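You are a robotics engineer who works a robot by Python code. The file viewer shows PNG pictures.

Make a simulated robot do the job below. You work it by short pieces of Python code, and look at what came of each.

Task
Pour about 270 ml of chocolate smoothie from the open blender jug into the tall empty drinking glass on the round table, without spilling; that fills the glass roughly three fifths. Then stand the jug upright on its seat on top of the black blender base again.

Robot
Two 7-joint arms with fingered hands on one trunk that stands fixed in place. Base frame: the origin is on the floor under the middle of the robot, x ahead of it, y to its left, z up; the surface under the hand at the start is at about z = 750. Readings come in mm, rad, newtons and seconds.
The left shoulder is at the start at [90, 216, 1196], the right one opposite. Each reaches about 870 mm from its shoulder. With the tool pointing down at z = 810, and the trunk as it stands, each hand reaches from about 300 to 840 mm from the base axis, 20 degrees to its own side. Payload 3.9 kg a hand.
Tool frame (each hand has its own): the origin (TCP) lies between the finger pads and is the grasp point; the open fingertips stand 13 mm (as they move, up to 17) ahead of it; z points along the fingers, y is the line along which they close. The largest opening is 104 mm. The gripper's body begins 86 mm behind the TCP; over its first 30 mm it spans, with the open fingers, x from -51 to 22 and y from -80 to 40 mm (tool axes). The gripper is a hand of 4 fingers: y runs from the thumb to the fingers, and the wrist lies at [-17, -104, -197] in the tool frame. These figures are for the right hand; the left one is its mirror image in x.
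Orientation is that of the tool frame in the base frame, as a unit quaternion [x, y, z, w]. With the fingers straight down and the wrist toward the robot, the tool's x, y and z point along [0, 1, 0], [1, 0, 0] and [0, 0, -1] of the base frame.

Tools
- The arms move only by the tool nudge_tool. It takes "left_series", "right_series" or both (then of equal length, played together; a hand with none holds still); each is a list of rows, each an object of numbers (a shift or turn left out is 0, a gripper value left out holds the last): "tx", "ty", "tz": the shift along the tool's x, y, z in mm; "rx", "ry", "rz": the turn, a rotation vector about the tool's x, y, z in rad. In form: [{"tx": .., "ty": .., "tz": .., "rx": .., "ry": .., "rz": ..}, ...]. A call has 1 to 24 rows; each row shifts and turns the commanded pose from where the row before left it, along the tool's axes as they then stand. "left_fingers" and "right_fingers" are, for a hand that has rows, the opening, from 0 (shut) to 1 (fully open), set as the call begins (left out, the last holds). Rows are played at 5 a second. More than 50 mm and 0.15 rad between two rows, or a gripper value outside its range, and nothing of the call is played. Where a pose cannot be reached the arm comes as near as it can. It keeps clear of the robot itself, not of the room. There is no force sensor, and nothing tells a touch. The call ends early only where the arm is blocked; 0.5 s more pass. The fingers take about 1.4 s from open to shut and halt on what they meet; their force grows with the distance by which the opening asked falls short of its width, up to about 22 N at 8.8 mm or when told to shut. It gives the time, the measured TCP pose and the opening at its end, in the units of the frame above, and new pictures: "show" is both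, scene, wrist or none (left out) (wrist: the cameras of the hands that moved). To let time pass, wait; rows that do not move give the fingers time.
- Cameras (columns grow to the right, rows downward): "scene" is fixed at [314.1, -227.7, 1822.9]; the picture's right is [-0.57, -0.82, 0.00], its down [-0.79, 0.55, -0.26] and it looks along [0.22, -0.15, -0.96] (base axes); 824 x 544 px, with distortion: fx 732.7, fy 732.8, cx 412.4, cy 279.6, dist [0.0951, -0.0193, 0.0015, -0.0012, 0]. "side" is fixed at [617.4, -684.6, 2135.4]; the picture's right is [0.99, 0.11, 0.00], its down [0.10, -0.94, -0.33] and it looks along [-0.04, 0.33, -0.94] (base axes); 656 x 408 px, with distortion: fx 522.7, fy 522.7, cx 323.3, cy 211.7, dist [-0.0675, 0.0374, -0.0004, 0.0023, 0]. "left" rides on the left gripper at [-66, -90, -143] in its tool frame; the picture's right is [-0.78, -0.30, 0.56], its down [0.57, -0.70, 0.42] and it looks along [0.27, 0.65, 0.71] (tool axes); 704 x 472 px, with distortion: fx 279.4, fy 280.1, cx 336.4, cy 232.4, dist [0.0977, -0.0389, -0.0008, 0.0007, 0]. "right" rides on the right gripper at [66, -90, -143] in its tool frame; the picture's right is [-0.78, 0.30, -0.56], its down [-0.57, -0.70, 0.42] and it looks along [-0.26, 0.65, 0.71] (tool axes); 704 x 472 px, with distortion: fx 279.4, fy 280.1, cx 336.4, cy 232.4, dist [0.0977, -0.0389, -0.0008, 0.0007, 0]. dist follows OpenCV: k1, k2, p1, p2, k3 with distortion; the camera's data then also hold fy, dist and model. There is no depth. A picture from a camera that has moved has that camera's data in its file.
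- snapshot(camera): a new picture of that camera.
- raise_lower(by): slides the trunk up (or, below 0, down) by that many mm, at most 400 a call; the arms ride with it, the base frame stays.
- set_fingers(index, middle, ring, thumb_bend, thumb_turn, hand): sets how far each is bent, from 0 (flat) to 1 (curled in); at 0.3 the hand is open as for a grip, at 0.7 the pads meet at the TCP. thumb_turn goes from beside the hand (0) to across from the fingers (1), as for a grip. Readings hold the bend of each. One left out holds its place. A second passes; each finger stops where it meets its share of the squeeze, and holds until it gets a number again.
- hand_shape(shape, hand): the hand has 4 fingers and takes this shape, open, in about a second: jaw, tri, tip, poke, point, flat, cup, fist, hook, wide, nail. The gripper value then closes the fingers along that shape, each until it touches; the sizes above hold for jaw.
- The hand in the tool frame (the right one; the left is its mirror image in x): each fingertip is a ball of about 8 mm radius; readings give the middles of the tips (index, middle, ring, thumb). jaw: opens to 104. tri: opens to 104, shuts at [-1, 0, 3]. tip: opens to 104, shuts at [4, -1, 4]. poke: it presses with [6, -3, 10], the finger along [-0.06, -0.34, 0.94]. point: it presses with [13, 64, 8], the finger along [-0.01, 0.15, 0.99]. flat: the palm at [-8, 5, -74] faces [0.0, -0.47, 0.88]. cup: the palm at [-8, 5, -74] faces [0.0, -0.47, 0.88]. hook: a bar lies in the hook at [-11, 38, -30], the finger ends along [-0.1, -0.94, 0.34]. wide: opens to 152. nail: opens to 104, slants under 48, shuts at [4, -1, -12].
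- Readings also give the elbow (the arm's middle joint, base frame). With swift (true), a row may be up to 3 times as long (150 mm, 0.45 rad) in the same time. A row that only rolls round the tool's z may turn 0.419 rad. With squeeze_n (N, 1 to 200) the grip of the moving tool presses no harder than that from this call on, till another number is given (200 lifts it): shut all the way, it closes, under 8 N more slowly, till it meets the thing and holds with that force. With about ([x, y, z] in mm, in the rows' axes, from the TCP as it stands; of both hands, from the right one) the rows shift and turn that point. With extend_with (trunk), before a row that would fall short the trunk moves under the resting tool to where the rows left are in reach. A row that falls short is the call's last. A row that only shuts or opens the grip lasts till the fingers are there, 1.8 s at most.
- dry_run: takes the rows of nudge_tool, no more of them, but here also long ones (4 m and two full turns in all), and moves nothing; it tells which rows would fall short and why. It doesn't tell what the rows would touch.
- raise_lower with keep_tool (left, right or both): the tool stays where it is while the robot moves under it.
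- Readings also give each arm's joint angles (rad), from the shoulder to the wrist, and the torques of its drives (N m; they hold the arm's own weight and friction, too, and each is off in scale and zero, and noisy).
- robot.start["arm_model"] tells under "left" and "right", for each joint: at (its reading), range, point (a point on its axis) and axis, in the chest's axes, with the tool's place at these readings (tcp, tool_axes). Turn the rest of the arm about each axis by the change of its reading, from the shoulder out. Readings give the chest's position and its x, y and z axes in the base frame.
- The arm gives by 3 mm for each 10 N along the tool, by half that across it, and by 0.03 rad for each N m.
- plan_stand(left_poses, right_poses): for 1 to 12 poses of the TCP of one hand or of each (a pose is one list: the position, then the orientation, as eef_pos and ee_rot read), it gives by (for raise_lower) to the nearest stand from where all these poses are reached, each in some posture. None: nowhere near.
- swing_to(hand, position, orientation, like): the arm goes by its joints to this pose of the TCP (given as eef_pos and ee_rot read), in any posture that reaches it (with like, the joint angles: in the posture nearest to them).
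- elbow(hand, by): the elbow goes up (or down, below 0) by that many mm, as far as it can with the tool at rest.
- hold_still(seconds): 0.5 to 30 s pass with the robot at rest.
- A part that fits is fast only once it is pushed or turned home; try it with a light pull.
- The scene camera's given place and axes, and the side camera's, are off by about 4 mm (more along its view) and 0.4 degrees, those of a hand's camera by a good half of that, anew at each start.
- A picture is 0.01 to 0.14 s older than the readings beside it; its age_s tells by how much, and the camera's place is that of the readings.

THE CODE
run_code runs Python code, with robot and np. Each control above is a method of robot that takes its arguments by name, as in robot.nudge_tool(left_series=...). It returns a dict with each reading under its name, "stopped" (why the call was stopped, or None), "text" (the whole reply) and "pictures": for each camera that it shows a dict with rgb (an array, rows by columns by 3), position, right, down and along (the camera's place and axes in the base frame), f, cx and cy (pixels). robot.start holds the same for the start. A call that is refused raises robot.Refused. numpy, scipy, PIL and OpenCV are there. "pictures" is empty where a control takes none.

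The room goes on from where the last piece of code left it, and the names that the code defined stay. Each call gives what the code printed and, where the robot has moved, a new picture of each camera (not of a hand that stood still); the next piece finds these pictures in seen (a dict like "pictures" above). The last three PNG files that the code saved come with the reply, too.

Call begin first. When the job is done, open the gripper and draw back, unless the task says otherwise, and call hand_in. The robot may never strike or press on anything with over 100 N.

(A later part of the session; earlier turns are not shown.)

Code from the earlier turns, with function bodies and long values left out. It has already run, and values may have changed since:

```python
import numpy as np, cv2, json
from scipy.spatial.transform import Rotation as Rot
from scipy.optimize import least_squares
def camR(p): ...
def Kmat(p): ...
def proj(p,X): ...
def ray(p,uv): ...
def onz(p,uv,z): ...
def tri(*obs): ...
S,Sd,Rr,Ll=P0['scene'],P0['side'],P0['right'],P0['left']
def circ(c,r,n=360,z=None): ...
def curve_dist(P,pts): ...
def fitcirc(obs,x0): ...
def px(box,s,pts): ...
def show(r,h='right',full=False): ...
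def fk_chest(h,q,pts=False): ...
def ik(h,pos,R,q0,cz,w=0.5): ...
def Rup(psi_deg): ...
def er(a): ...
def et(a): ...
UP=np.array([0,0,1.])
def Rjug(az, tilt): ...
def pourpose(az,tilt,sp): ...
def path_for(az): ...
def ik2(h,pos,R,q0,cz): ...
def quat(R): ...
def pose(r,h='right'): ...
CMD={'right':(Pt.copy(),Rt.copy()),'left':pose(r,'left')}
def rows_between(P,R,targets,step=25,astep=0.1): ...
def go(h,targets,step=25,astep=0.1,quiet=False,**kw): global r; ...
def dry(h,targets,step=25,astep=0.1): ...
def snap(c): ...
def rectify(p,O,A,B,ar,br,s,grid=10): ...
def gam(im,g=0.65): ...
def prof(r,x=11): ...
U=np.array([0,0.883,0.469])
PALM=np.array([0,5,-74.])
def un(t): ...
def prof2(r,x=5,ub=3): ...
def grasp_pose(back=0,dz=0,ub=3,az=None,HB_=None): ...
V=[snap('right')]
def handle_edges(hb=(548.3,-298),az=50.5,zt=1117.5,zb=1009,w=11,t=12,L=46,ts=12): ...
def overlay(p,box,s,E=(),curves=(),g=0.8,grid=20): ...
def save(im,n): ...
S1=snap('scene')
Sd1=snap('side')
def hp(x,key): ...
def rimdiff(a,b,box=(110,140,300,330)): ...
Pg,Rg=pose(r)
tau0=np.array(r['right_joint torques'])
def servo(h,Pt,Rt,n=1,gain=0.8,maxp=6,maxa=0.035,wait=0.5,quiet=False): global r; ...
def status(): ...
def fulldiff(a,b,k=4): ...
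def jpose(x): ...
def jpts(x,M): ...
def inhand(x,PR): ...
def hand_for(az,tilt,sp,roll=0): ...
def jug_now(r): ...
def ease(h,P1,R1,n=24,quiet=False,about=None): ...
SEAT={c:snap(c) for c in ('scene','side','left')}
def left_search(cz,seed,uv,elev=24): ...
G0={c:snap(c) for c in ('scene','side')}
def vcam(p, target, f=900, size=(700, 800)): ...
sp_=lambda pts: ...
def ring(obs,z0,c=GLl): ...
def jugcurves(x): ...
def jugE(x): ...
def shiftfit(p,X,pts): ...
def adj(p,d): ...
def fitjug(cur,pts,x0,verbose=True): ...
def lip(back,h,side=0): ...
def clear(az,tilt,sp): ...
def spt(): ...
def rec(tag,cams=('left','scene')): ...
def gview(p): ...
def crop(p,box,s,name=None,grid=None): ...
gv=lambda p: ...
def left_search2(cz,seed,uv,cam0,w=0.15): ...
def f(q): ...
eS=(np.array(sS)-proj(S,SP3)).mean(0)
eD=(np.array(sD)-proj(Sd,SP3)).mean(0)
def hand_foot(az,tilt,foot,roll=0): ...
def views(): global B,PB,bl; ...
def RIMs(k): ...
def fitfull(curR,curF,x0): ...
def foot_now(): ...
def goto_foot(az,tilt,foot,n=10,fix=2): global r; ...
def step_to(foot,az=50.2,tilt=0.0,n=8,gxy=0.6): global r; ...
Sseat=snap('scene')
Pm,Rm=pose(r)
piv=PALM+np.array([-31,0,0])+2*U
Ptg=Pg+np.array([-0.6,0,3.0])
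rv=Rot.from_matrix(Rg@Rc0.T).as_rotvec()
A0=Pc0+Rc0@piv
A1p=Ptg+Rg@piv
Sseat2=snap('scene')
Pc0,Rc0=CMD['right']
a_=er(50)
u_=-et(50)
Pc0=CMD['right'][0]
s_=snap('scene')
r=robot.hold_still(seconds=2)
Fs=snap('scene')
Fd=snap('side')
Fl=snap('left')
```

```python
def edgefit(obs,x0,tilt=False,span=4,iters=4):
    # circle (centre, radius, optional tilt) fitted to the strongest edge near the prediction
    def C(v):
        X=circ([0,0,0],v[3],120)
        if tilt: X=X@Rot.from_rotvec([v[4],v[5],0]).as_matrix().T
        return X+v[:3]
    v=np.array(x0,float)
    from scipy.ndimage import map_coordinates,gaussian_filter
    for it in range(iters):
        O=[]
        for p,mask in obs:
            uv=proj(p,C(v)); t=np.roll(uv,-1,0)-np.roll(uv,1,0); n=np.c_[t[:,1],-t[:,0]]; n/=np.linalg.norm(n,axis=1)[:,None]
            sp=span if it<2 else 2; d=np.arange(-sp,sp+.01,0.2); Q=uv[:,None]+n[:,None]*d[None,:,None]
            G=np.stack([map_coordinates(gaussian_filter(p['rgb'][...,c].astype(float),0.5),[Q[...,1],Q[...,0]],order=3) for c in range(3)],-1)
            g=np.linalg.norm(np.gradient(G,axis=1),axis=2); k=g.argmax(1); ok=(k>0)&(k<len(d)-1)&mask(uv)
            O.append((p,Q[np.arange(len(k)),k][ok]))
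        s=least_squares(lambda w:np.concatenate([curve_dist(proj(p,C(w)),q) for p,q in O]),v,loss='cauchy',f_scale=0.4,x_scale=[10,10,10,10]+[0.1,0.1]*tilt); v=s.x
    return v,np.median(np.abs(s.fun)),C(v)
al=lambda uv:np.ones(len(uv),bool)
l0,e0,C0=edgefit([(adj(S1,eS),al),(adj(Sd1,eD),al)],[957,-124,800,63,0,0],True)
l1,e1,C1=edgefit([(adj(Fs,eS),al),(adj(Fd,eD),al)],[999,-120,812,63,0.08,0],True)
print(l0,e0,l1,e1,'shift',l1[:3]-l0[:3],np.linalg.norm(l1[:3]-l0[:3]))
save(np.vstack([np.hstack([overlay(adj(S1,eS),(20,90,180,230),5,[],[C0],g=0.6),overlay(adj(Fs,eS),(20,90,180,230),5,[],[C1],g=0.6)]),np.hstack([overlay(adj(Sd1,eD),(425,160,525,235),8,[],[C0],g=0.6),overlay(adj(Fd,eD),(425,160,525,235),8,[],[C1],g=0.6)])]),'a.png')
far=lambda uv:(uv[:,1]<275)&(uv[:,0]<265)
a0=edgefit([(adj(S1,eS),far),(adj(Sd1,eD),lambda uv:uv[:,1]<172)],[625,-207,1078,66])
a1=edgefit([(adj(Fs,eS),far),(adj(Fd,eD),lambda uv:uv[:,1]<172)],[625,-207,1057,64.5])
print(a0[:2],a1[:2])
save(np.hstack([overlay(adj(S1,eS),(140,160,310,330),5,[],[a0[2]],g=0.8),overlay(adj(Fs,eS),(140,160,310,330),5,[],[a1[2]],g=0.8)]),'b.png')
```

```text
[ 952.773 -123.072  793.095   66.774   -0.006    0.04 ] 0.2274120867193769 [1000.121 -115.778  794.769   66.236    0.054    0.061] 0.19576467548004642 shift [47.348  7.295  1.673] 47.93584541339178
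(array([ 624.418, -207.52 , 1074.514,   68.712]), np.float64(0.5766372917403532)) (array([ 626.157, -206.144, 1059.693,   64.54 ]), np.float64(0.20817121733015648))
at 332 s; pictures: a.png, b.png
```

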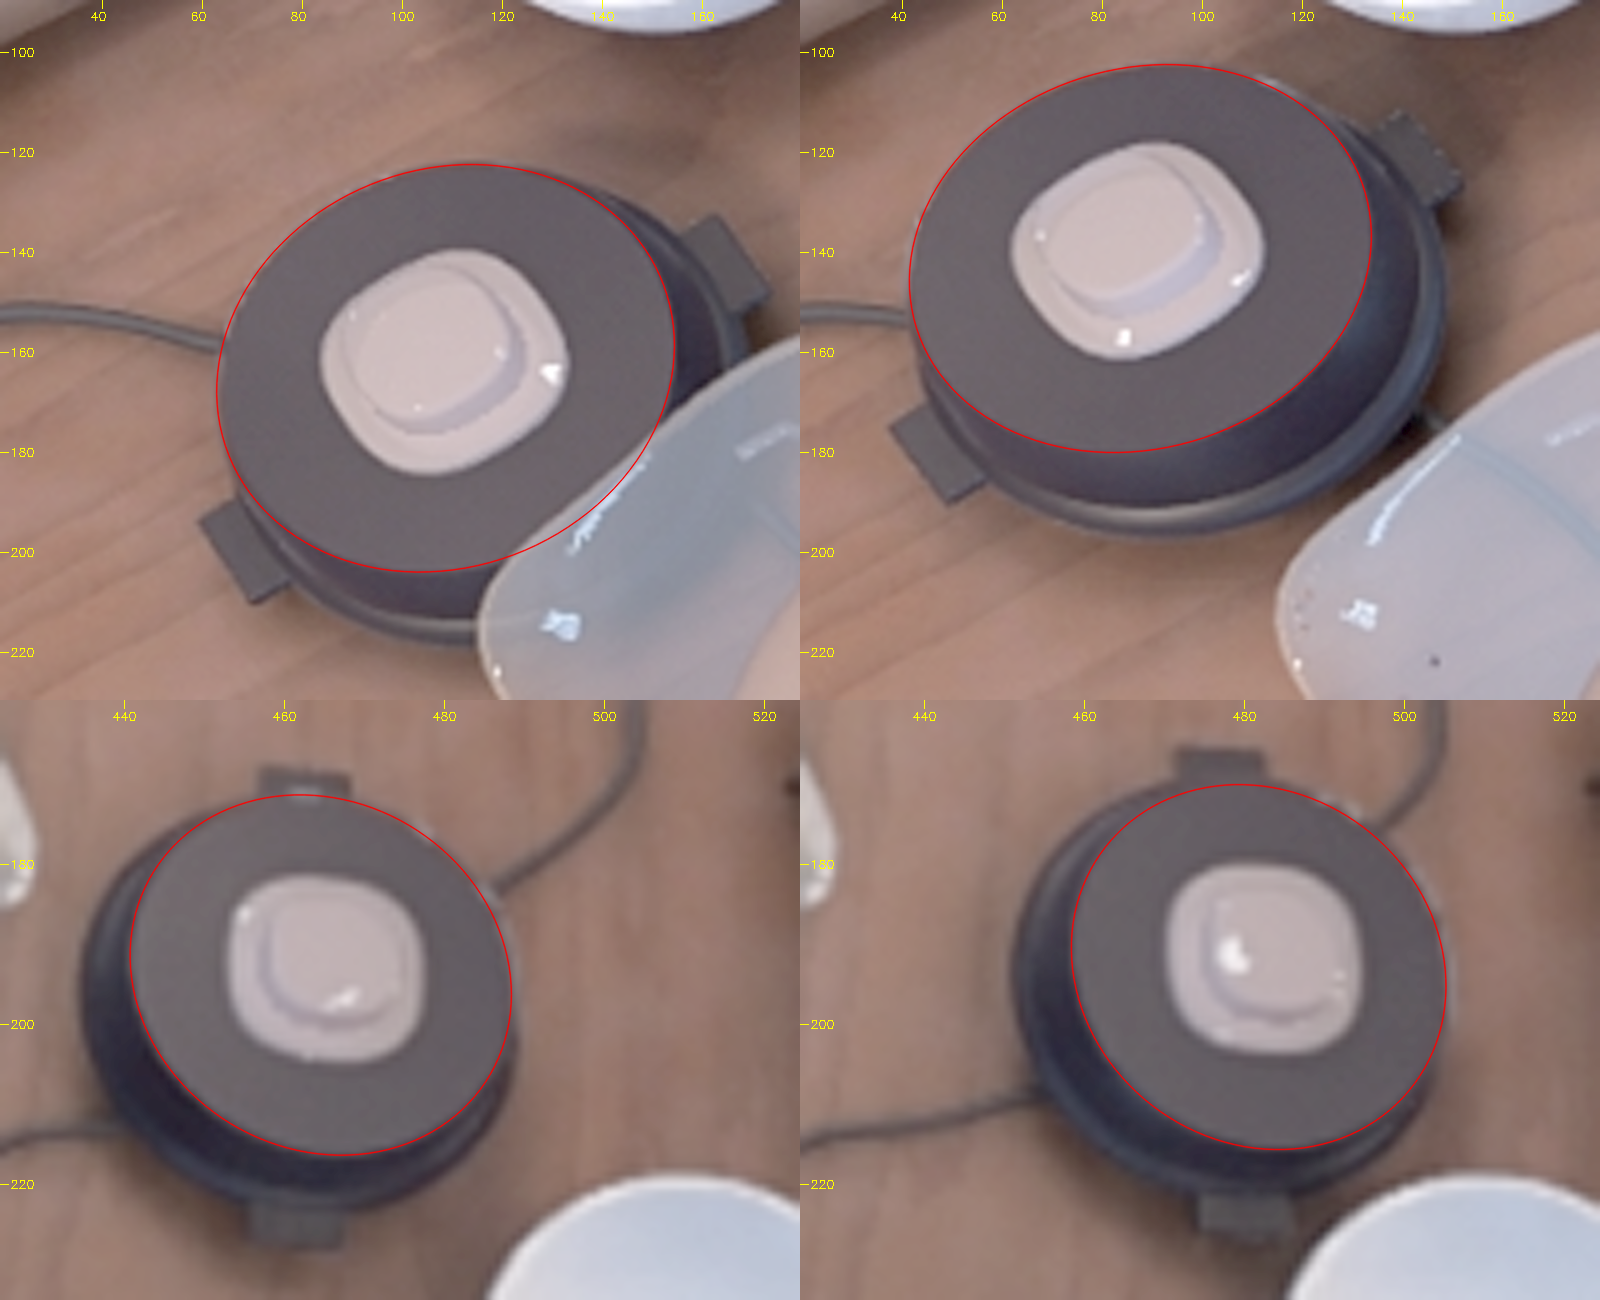

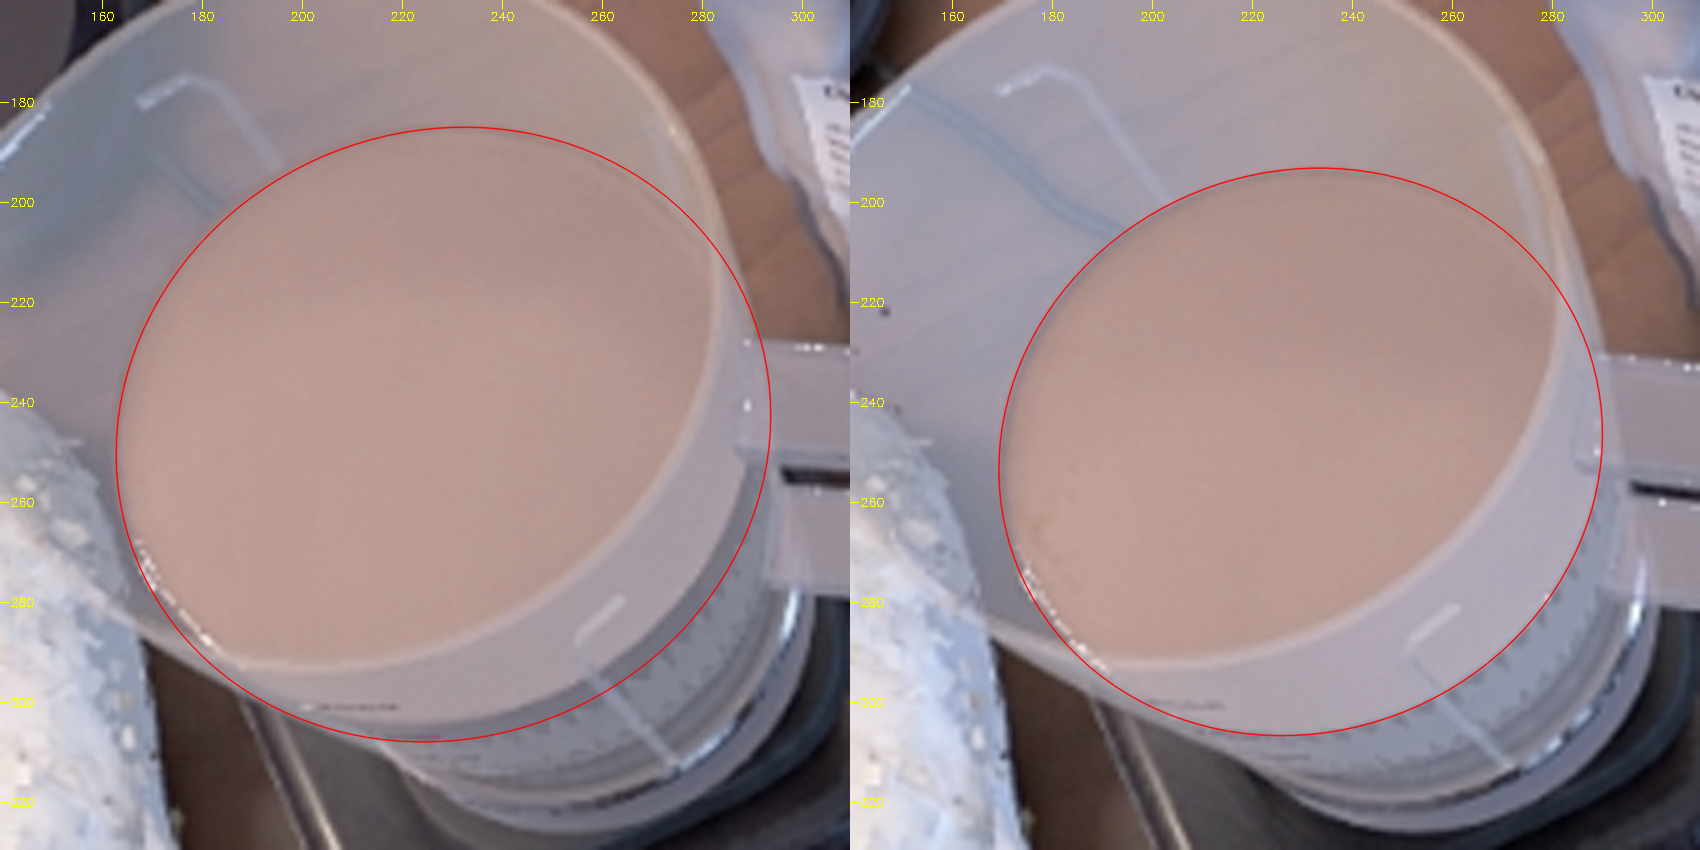

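```python
from scipy import ndimage as ndi
def capc(p,c,rad):
    s=8; x0,y0=int(c[0]-rad),int(c[1]-rad)
    im=cv2.resize(cv2.cvtColor(p['rgb'][y0:y0+2*rad,x0:x0+2*rad],cv2.COLOR_RGB2GRAY).astype(np.float32),None,fx=s,fy=s,interpolation=cv2.INTER_CUBIC)
    yy,xx=np.mgrid[:im.shape[0],:im.shape[1]]; d=np.hypot(xx-rad*s,yy-rad*s)/(rad*s)
    hi=np.median(im[d<0.4]); lo=np.percentile(im[(d>0.85)&(d<1)],50)
    m=(im>(hi+lo)/2*0.92)&(d<0.97); lab,_=ndi.label(m); m=ndi.binary_fill_holes(lab==lab[rad*s,rad*s])
    cy,cx=ndi.center_of_mass(m); return (x0+(cx+.5)/s-.5,y0+(cy+.5)/s-.5),m.sum()/s/s
res={}
for nm,ps,pd,cs,cd in (('start',S,Sd,(108,162),(465,193)),('start2',S1,Sd1,(108,162),(465,193)),('mid',SEAT['scene'],SEAT['side'],(87,140),(482,192)),('end',Fs,Fd,(87,140),(482,192))):
    a,Aa=capc(ps,cs,32); b,Ab=capc(pd,cd,17); X,e=tri((adj(ps,eS),a),(adj(pd,eD),b)); res[nm]=X; print(nm,np.round(a,2),round(Aa),np.round(b,2),round(Ab),X.round(1),e)
dX=(res['mid']+res['end']-res['start']-res['start2'])/2; print('cap shift',dX,np.linalg.norm(dX))
def lev(p,pd):
    f=lambda uv:(uv[:,1]<262)&(uv[:,0]<262)
    return [least_squares(lambda z:curve_dist(proj(adj(p,eS),circ([625.2,-207,z[0]],64.5+0.075*(z[0]-1060))),pd),[1070]).x[0]]
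b0=px((140,160),5,[(465,132),(350,148),(250,200),(165,300),(122,450),(580,148),(680,212)])
b1=px((140,160),5,[(x-850,y) for x,y in [(1320,169),(1220,183),(1120,235),(1040,330),(1002,470),(1430,185),(1520,248)]])
z0,z1=lev(S1,b0)[0],lev(Fs,b1)[0]; print('jug level',z0,z1,'ml',np.pi*65.3**2*(z0-z1)/1000)
```

```text
start [108.36 161.99] 1622 [465.09 193.12] 468 [ 953.3 -122.7  794.6] [0.4, 0.4]
start2 [108.36 161.99] 1621 [465.08 193.12] 468 [ 953.3 -122.7  794.6] [0.4, 0.4]
mid [ 87.01 139.69] 1580 [482.46 191.84] 471 [1000.3 -115.2  798.1] [0.5, 0.5]
end [ 87.01 139.7 ] 1583 [482.39 191.87] 474 [1000.2 -115.3  798.2] [0.4, 0.4]
cap shift [46.932  7.458  3.48 ] 47.648391746309144
jug level 1078.1036089750157 1060.6975714656003 ml 233.17186711778257
at 332 s; pictures: none, as the robot has not moved
```

```python
ims=[]
for p in (V[3],B['right']):
    v=vcam(p,[625,-207,1085],900,(900,900)); ims.append(v)
save(np.hstack([gam(crop(v,(0,0,900,900),1,None,50),0.9) for v in ims]),'a.png')
print([v['position'] for v in ims])
```

```text
[array([ 400.7, -287.4, 1147.7]), array([ 442.5, -266.9, 1155.1])]
at 332 s; pictures: a.png
```

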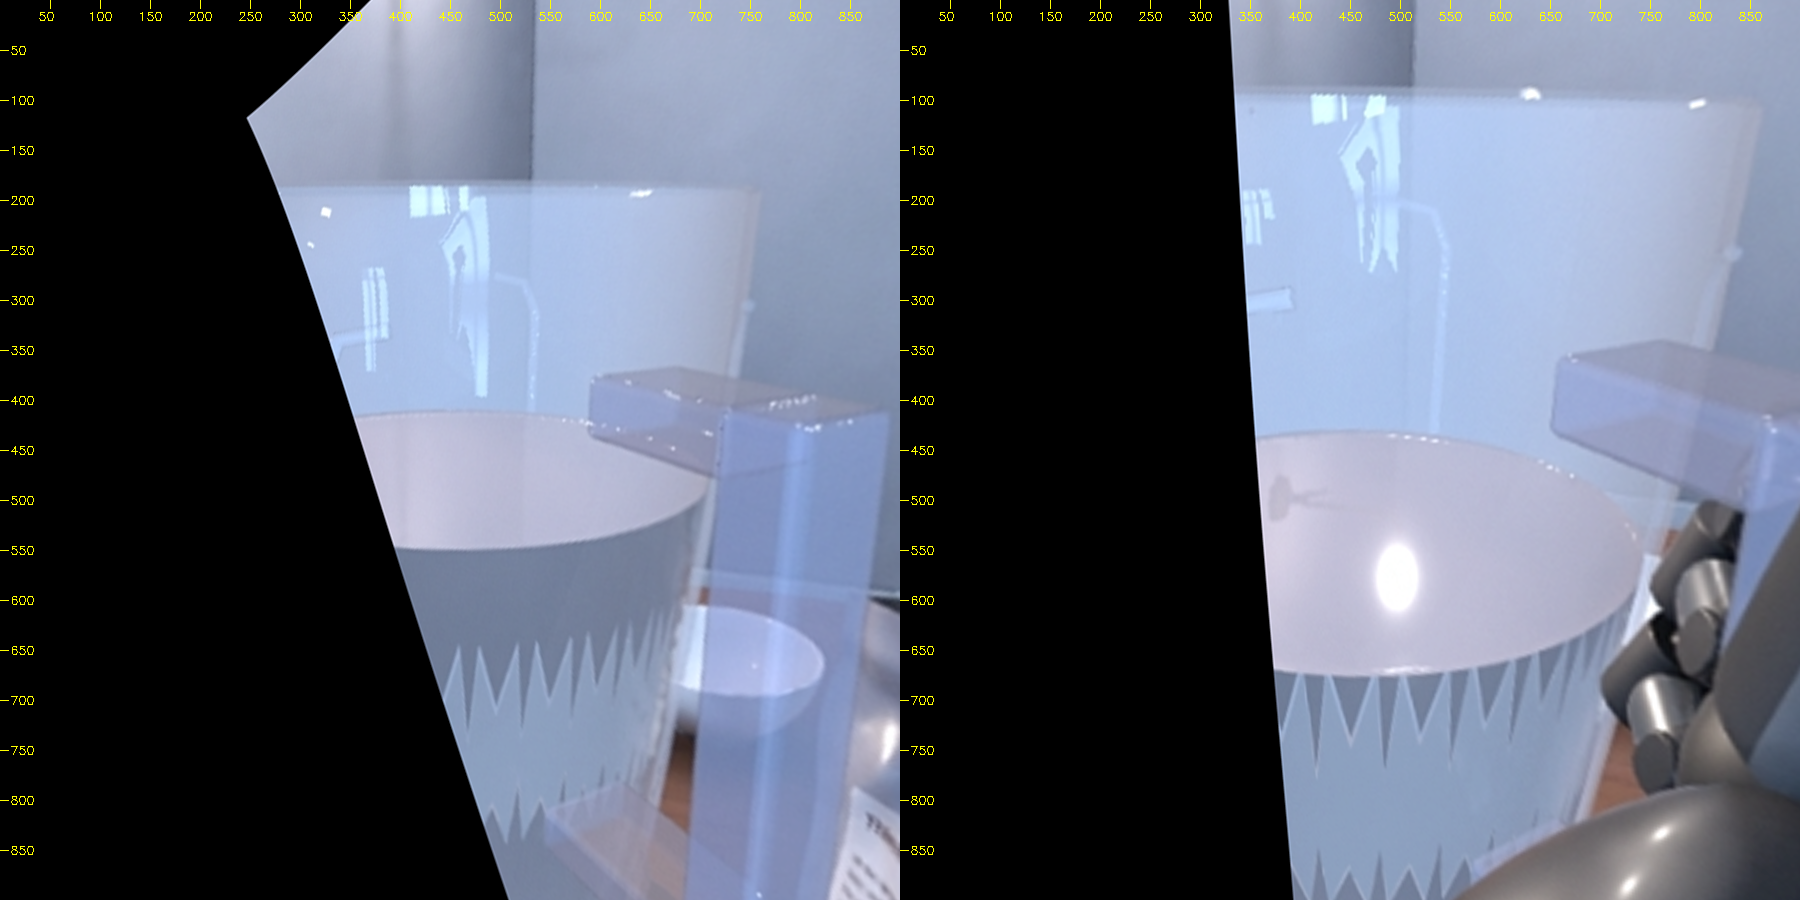

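```python
out=[]
for v,liq,rim in ((ims[0],[(370,413),(450,410),(550,417),(640,440),(708,488),(680,513),(620,534),(540,546),(460,550),(405,548)],[(300,183),(450,182),(600,184),(740,187)]),
                  (ims[1],[(x-900,y) for x,y in [(1270,434),(1350,430),(1450,437),(1550,465),(1625,515),(1641,560),(1615,615),(1550,652),(1460,672),(1370,677),(1290,671)]],[(x-900,y) for x,y in [(1260,88),(1400,88),(1550,92),(1700,100)]])):
    zr=least_squares(lambda z:curve_dist(proj(v,circ([625.2,-207,z[0]],73)),rim),[1162]).x[0]
    s=least_squares(lambda w:curve_dist(proj(v,circ([625.2,-207,w[0]],w[1])),liq),[1070,65]); out.append((zr,*s.x)); print('rim',zr,'level, radius',s.x,np.abs(s.fun).max())
dh=(out[0][1]-out[0][0])-(out[1][1]-out[1][0]); rm=(out[0][2]+out[1][2])/2
print('drop',dh,'ml',np.pi*rm*rm*dh/1000)
r=robot.raise_lower(by=60); show(r,'left',True)
Pc,Rc=pose(r); CMD['right']=(Pc,Rc)
ease('right',Pc+np.array([-30,-230,0]),Rc,n=14); r=robot.hold_still(seconds=2); show(r,full=True)
Fs=snap('scene'); Fd=snap('side')
save(np.hstack([gam(crop(p,(420,150,700,360),3,None,40),0.7) for p in (G0['scene'],Fs)]),'a.png')
save(gam(crop(Fd,(130,230,400,408),5,None,40),0.65),'b.png')
```

```text
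rim 1156.0076205998184 level, radius [1081.467   67.68 ] 6.083445981567166
rim 1161.765944828594 level, radius [1067.924   65.143] 7.14320578205139
drop 19.300584502491574 ml 267.4265902933469
t 333.6 stopped None left pos [658.1, -12.0, 1069.1] rot [0.823, 0.319, 0.131, 0.452] w 104.2
   bend [0.3, 0.3, 0.3, 0.3, 0.98] tips [[-12.0, 58.8, 3.3], [10.9, 60.3, 3.6], [34.9, 59.5, -0.1], [0.2, -60.4, 1.2]]
   q [1.211, 0.499, -2.115, 1.21, 1.787, 1.014, -0.035] tau [18.4, 5.65, 4.9, -1.99, -0.32, 0.87, 0.41] elbow [355.6, 281.8, 1374.9] chest [0.7, -0.3, 1463.6]
right t 336.7 pos [ 471.5 -618.6 1310.1] err [ 1.4 -1.2  1.5] rot err deg [ 0.015 -0.08   0.143] q [0.391, 2.04, -1.459, 1.6, -1.351, -0.974, -1.251] cz 1463.5
t 338.7 stopped None right pos [471.6, -618.4, 1310.1] rot [0.694, 0.135, 0.693, -0.139] w 102.2
   bend [0.33, 0.3, 0.3, 0.3, 0.98] tips [[12.4, 53.4, 3.6], [-11.2, 60.6, 4.5], [-35.3, 59.6, 0.2], [0.3, -60.6, 0.9]]
   q [0.391, 2.04, -1.459, 1.602, -1.349, -0.974, -1.255] tau [5.62, 15.27, 5.08, -4.06, 0.62, -0.88, -0.1] elbow [71.2, -493.4, 1569.7] chest [0.4, 0.1, 1463.6]
at 339 s; pictures: scene, right, left, side, a.png, b.png
```

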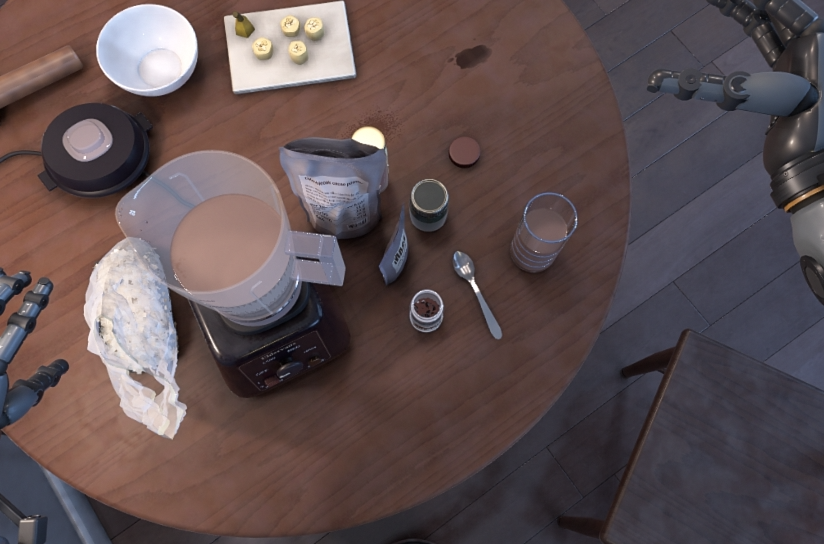

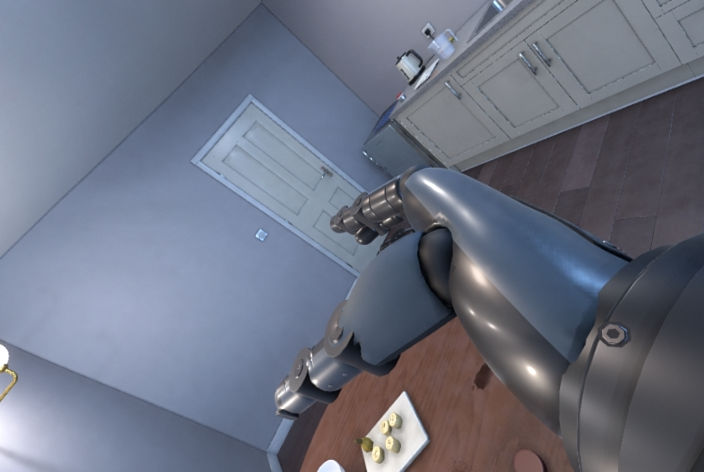

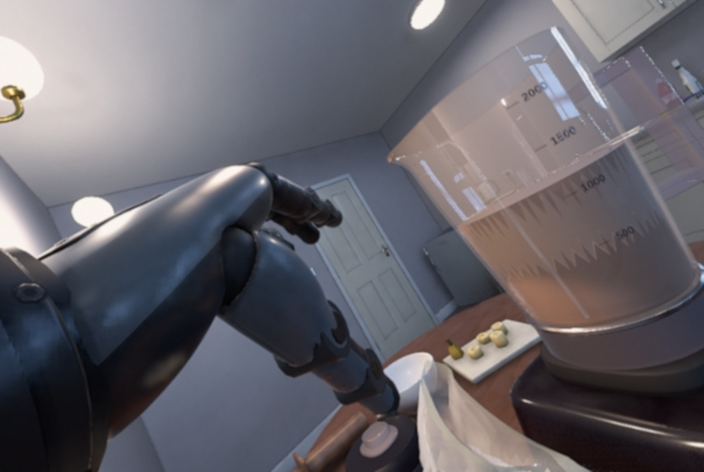

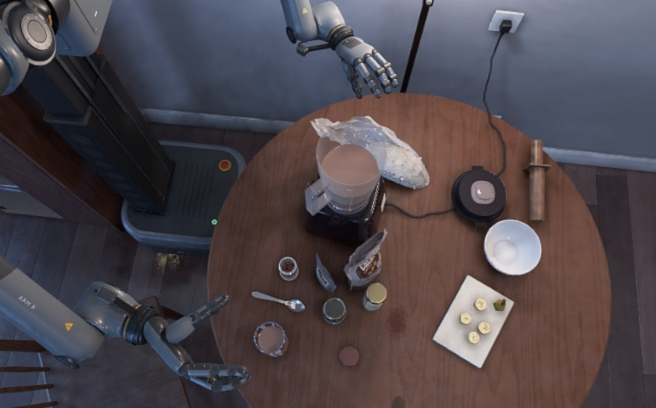

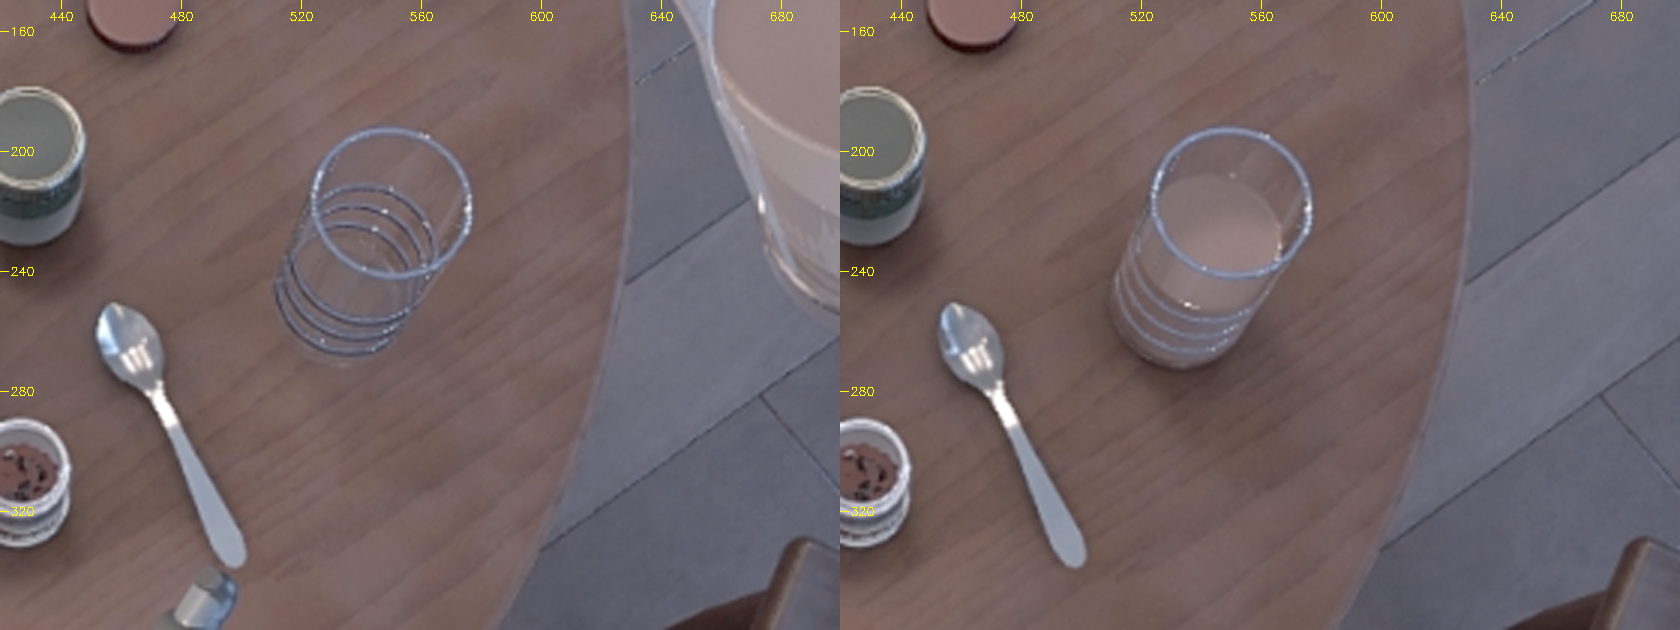

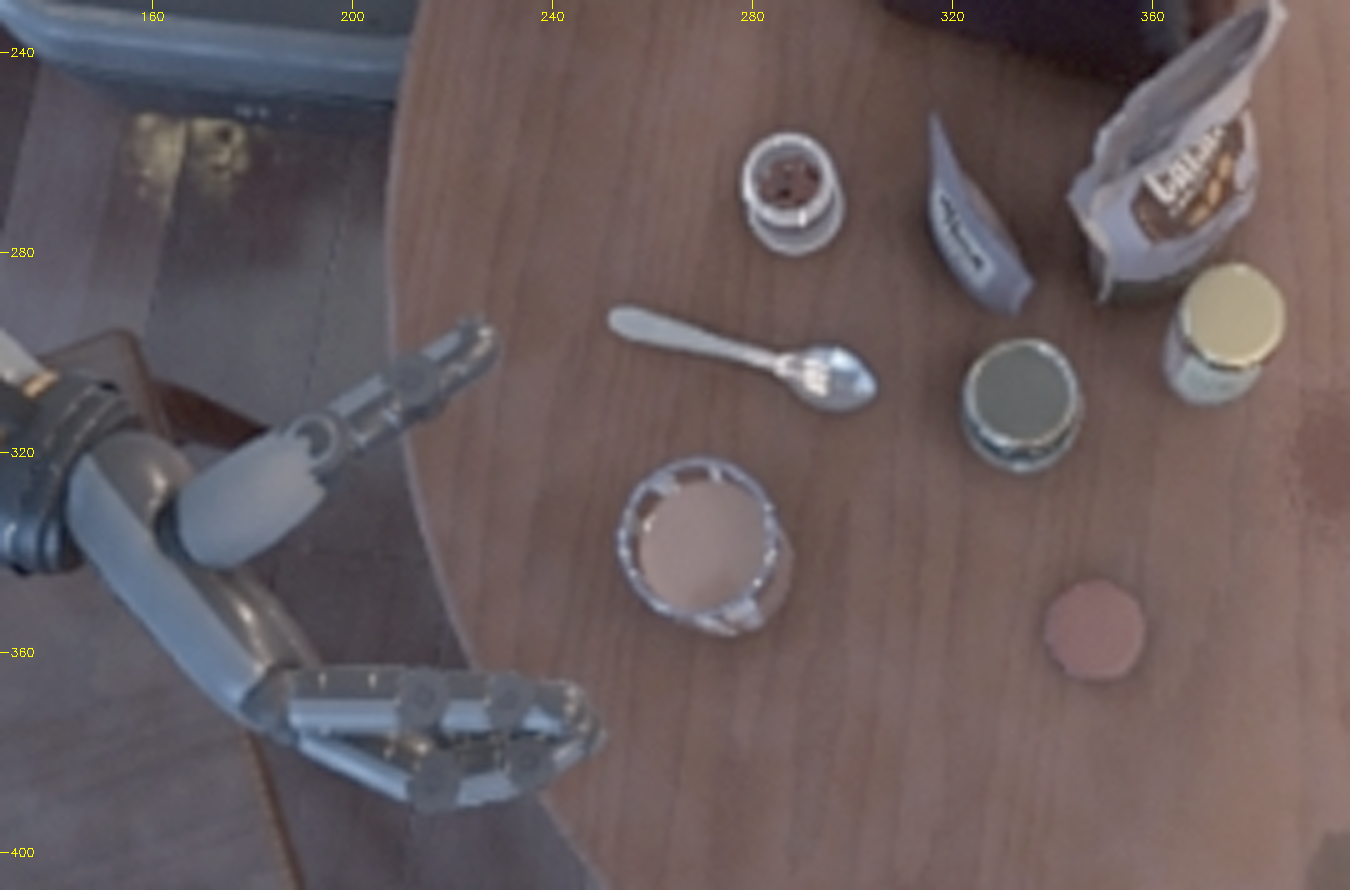

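Request:
hand_in()

```text
Handed in.
```

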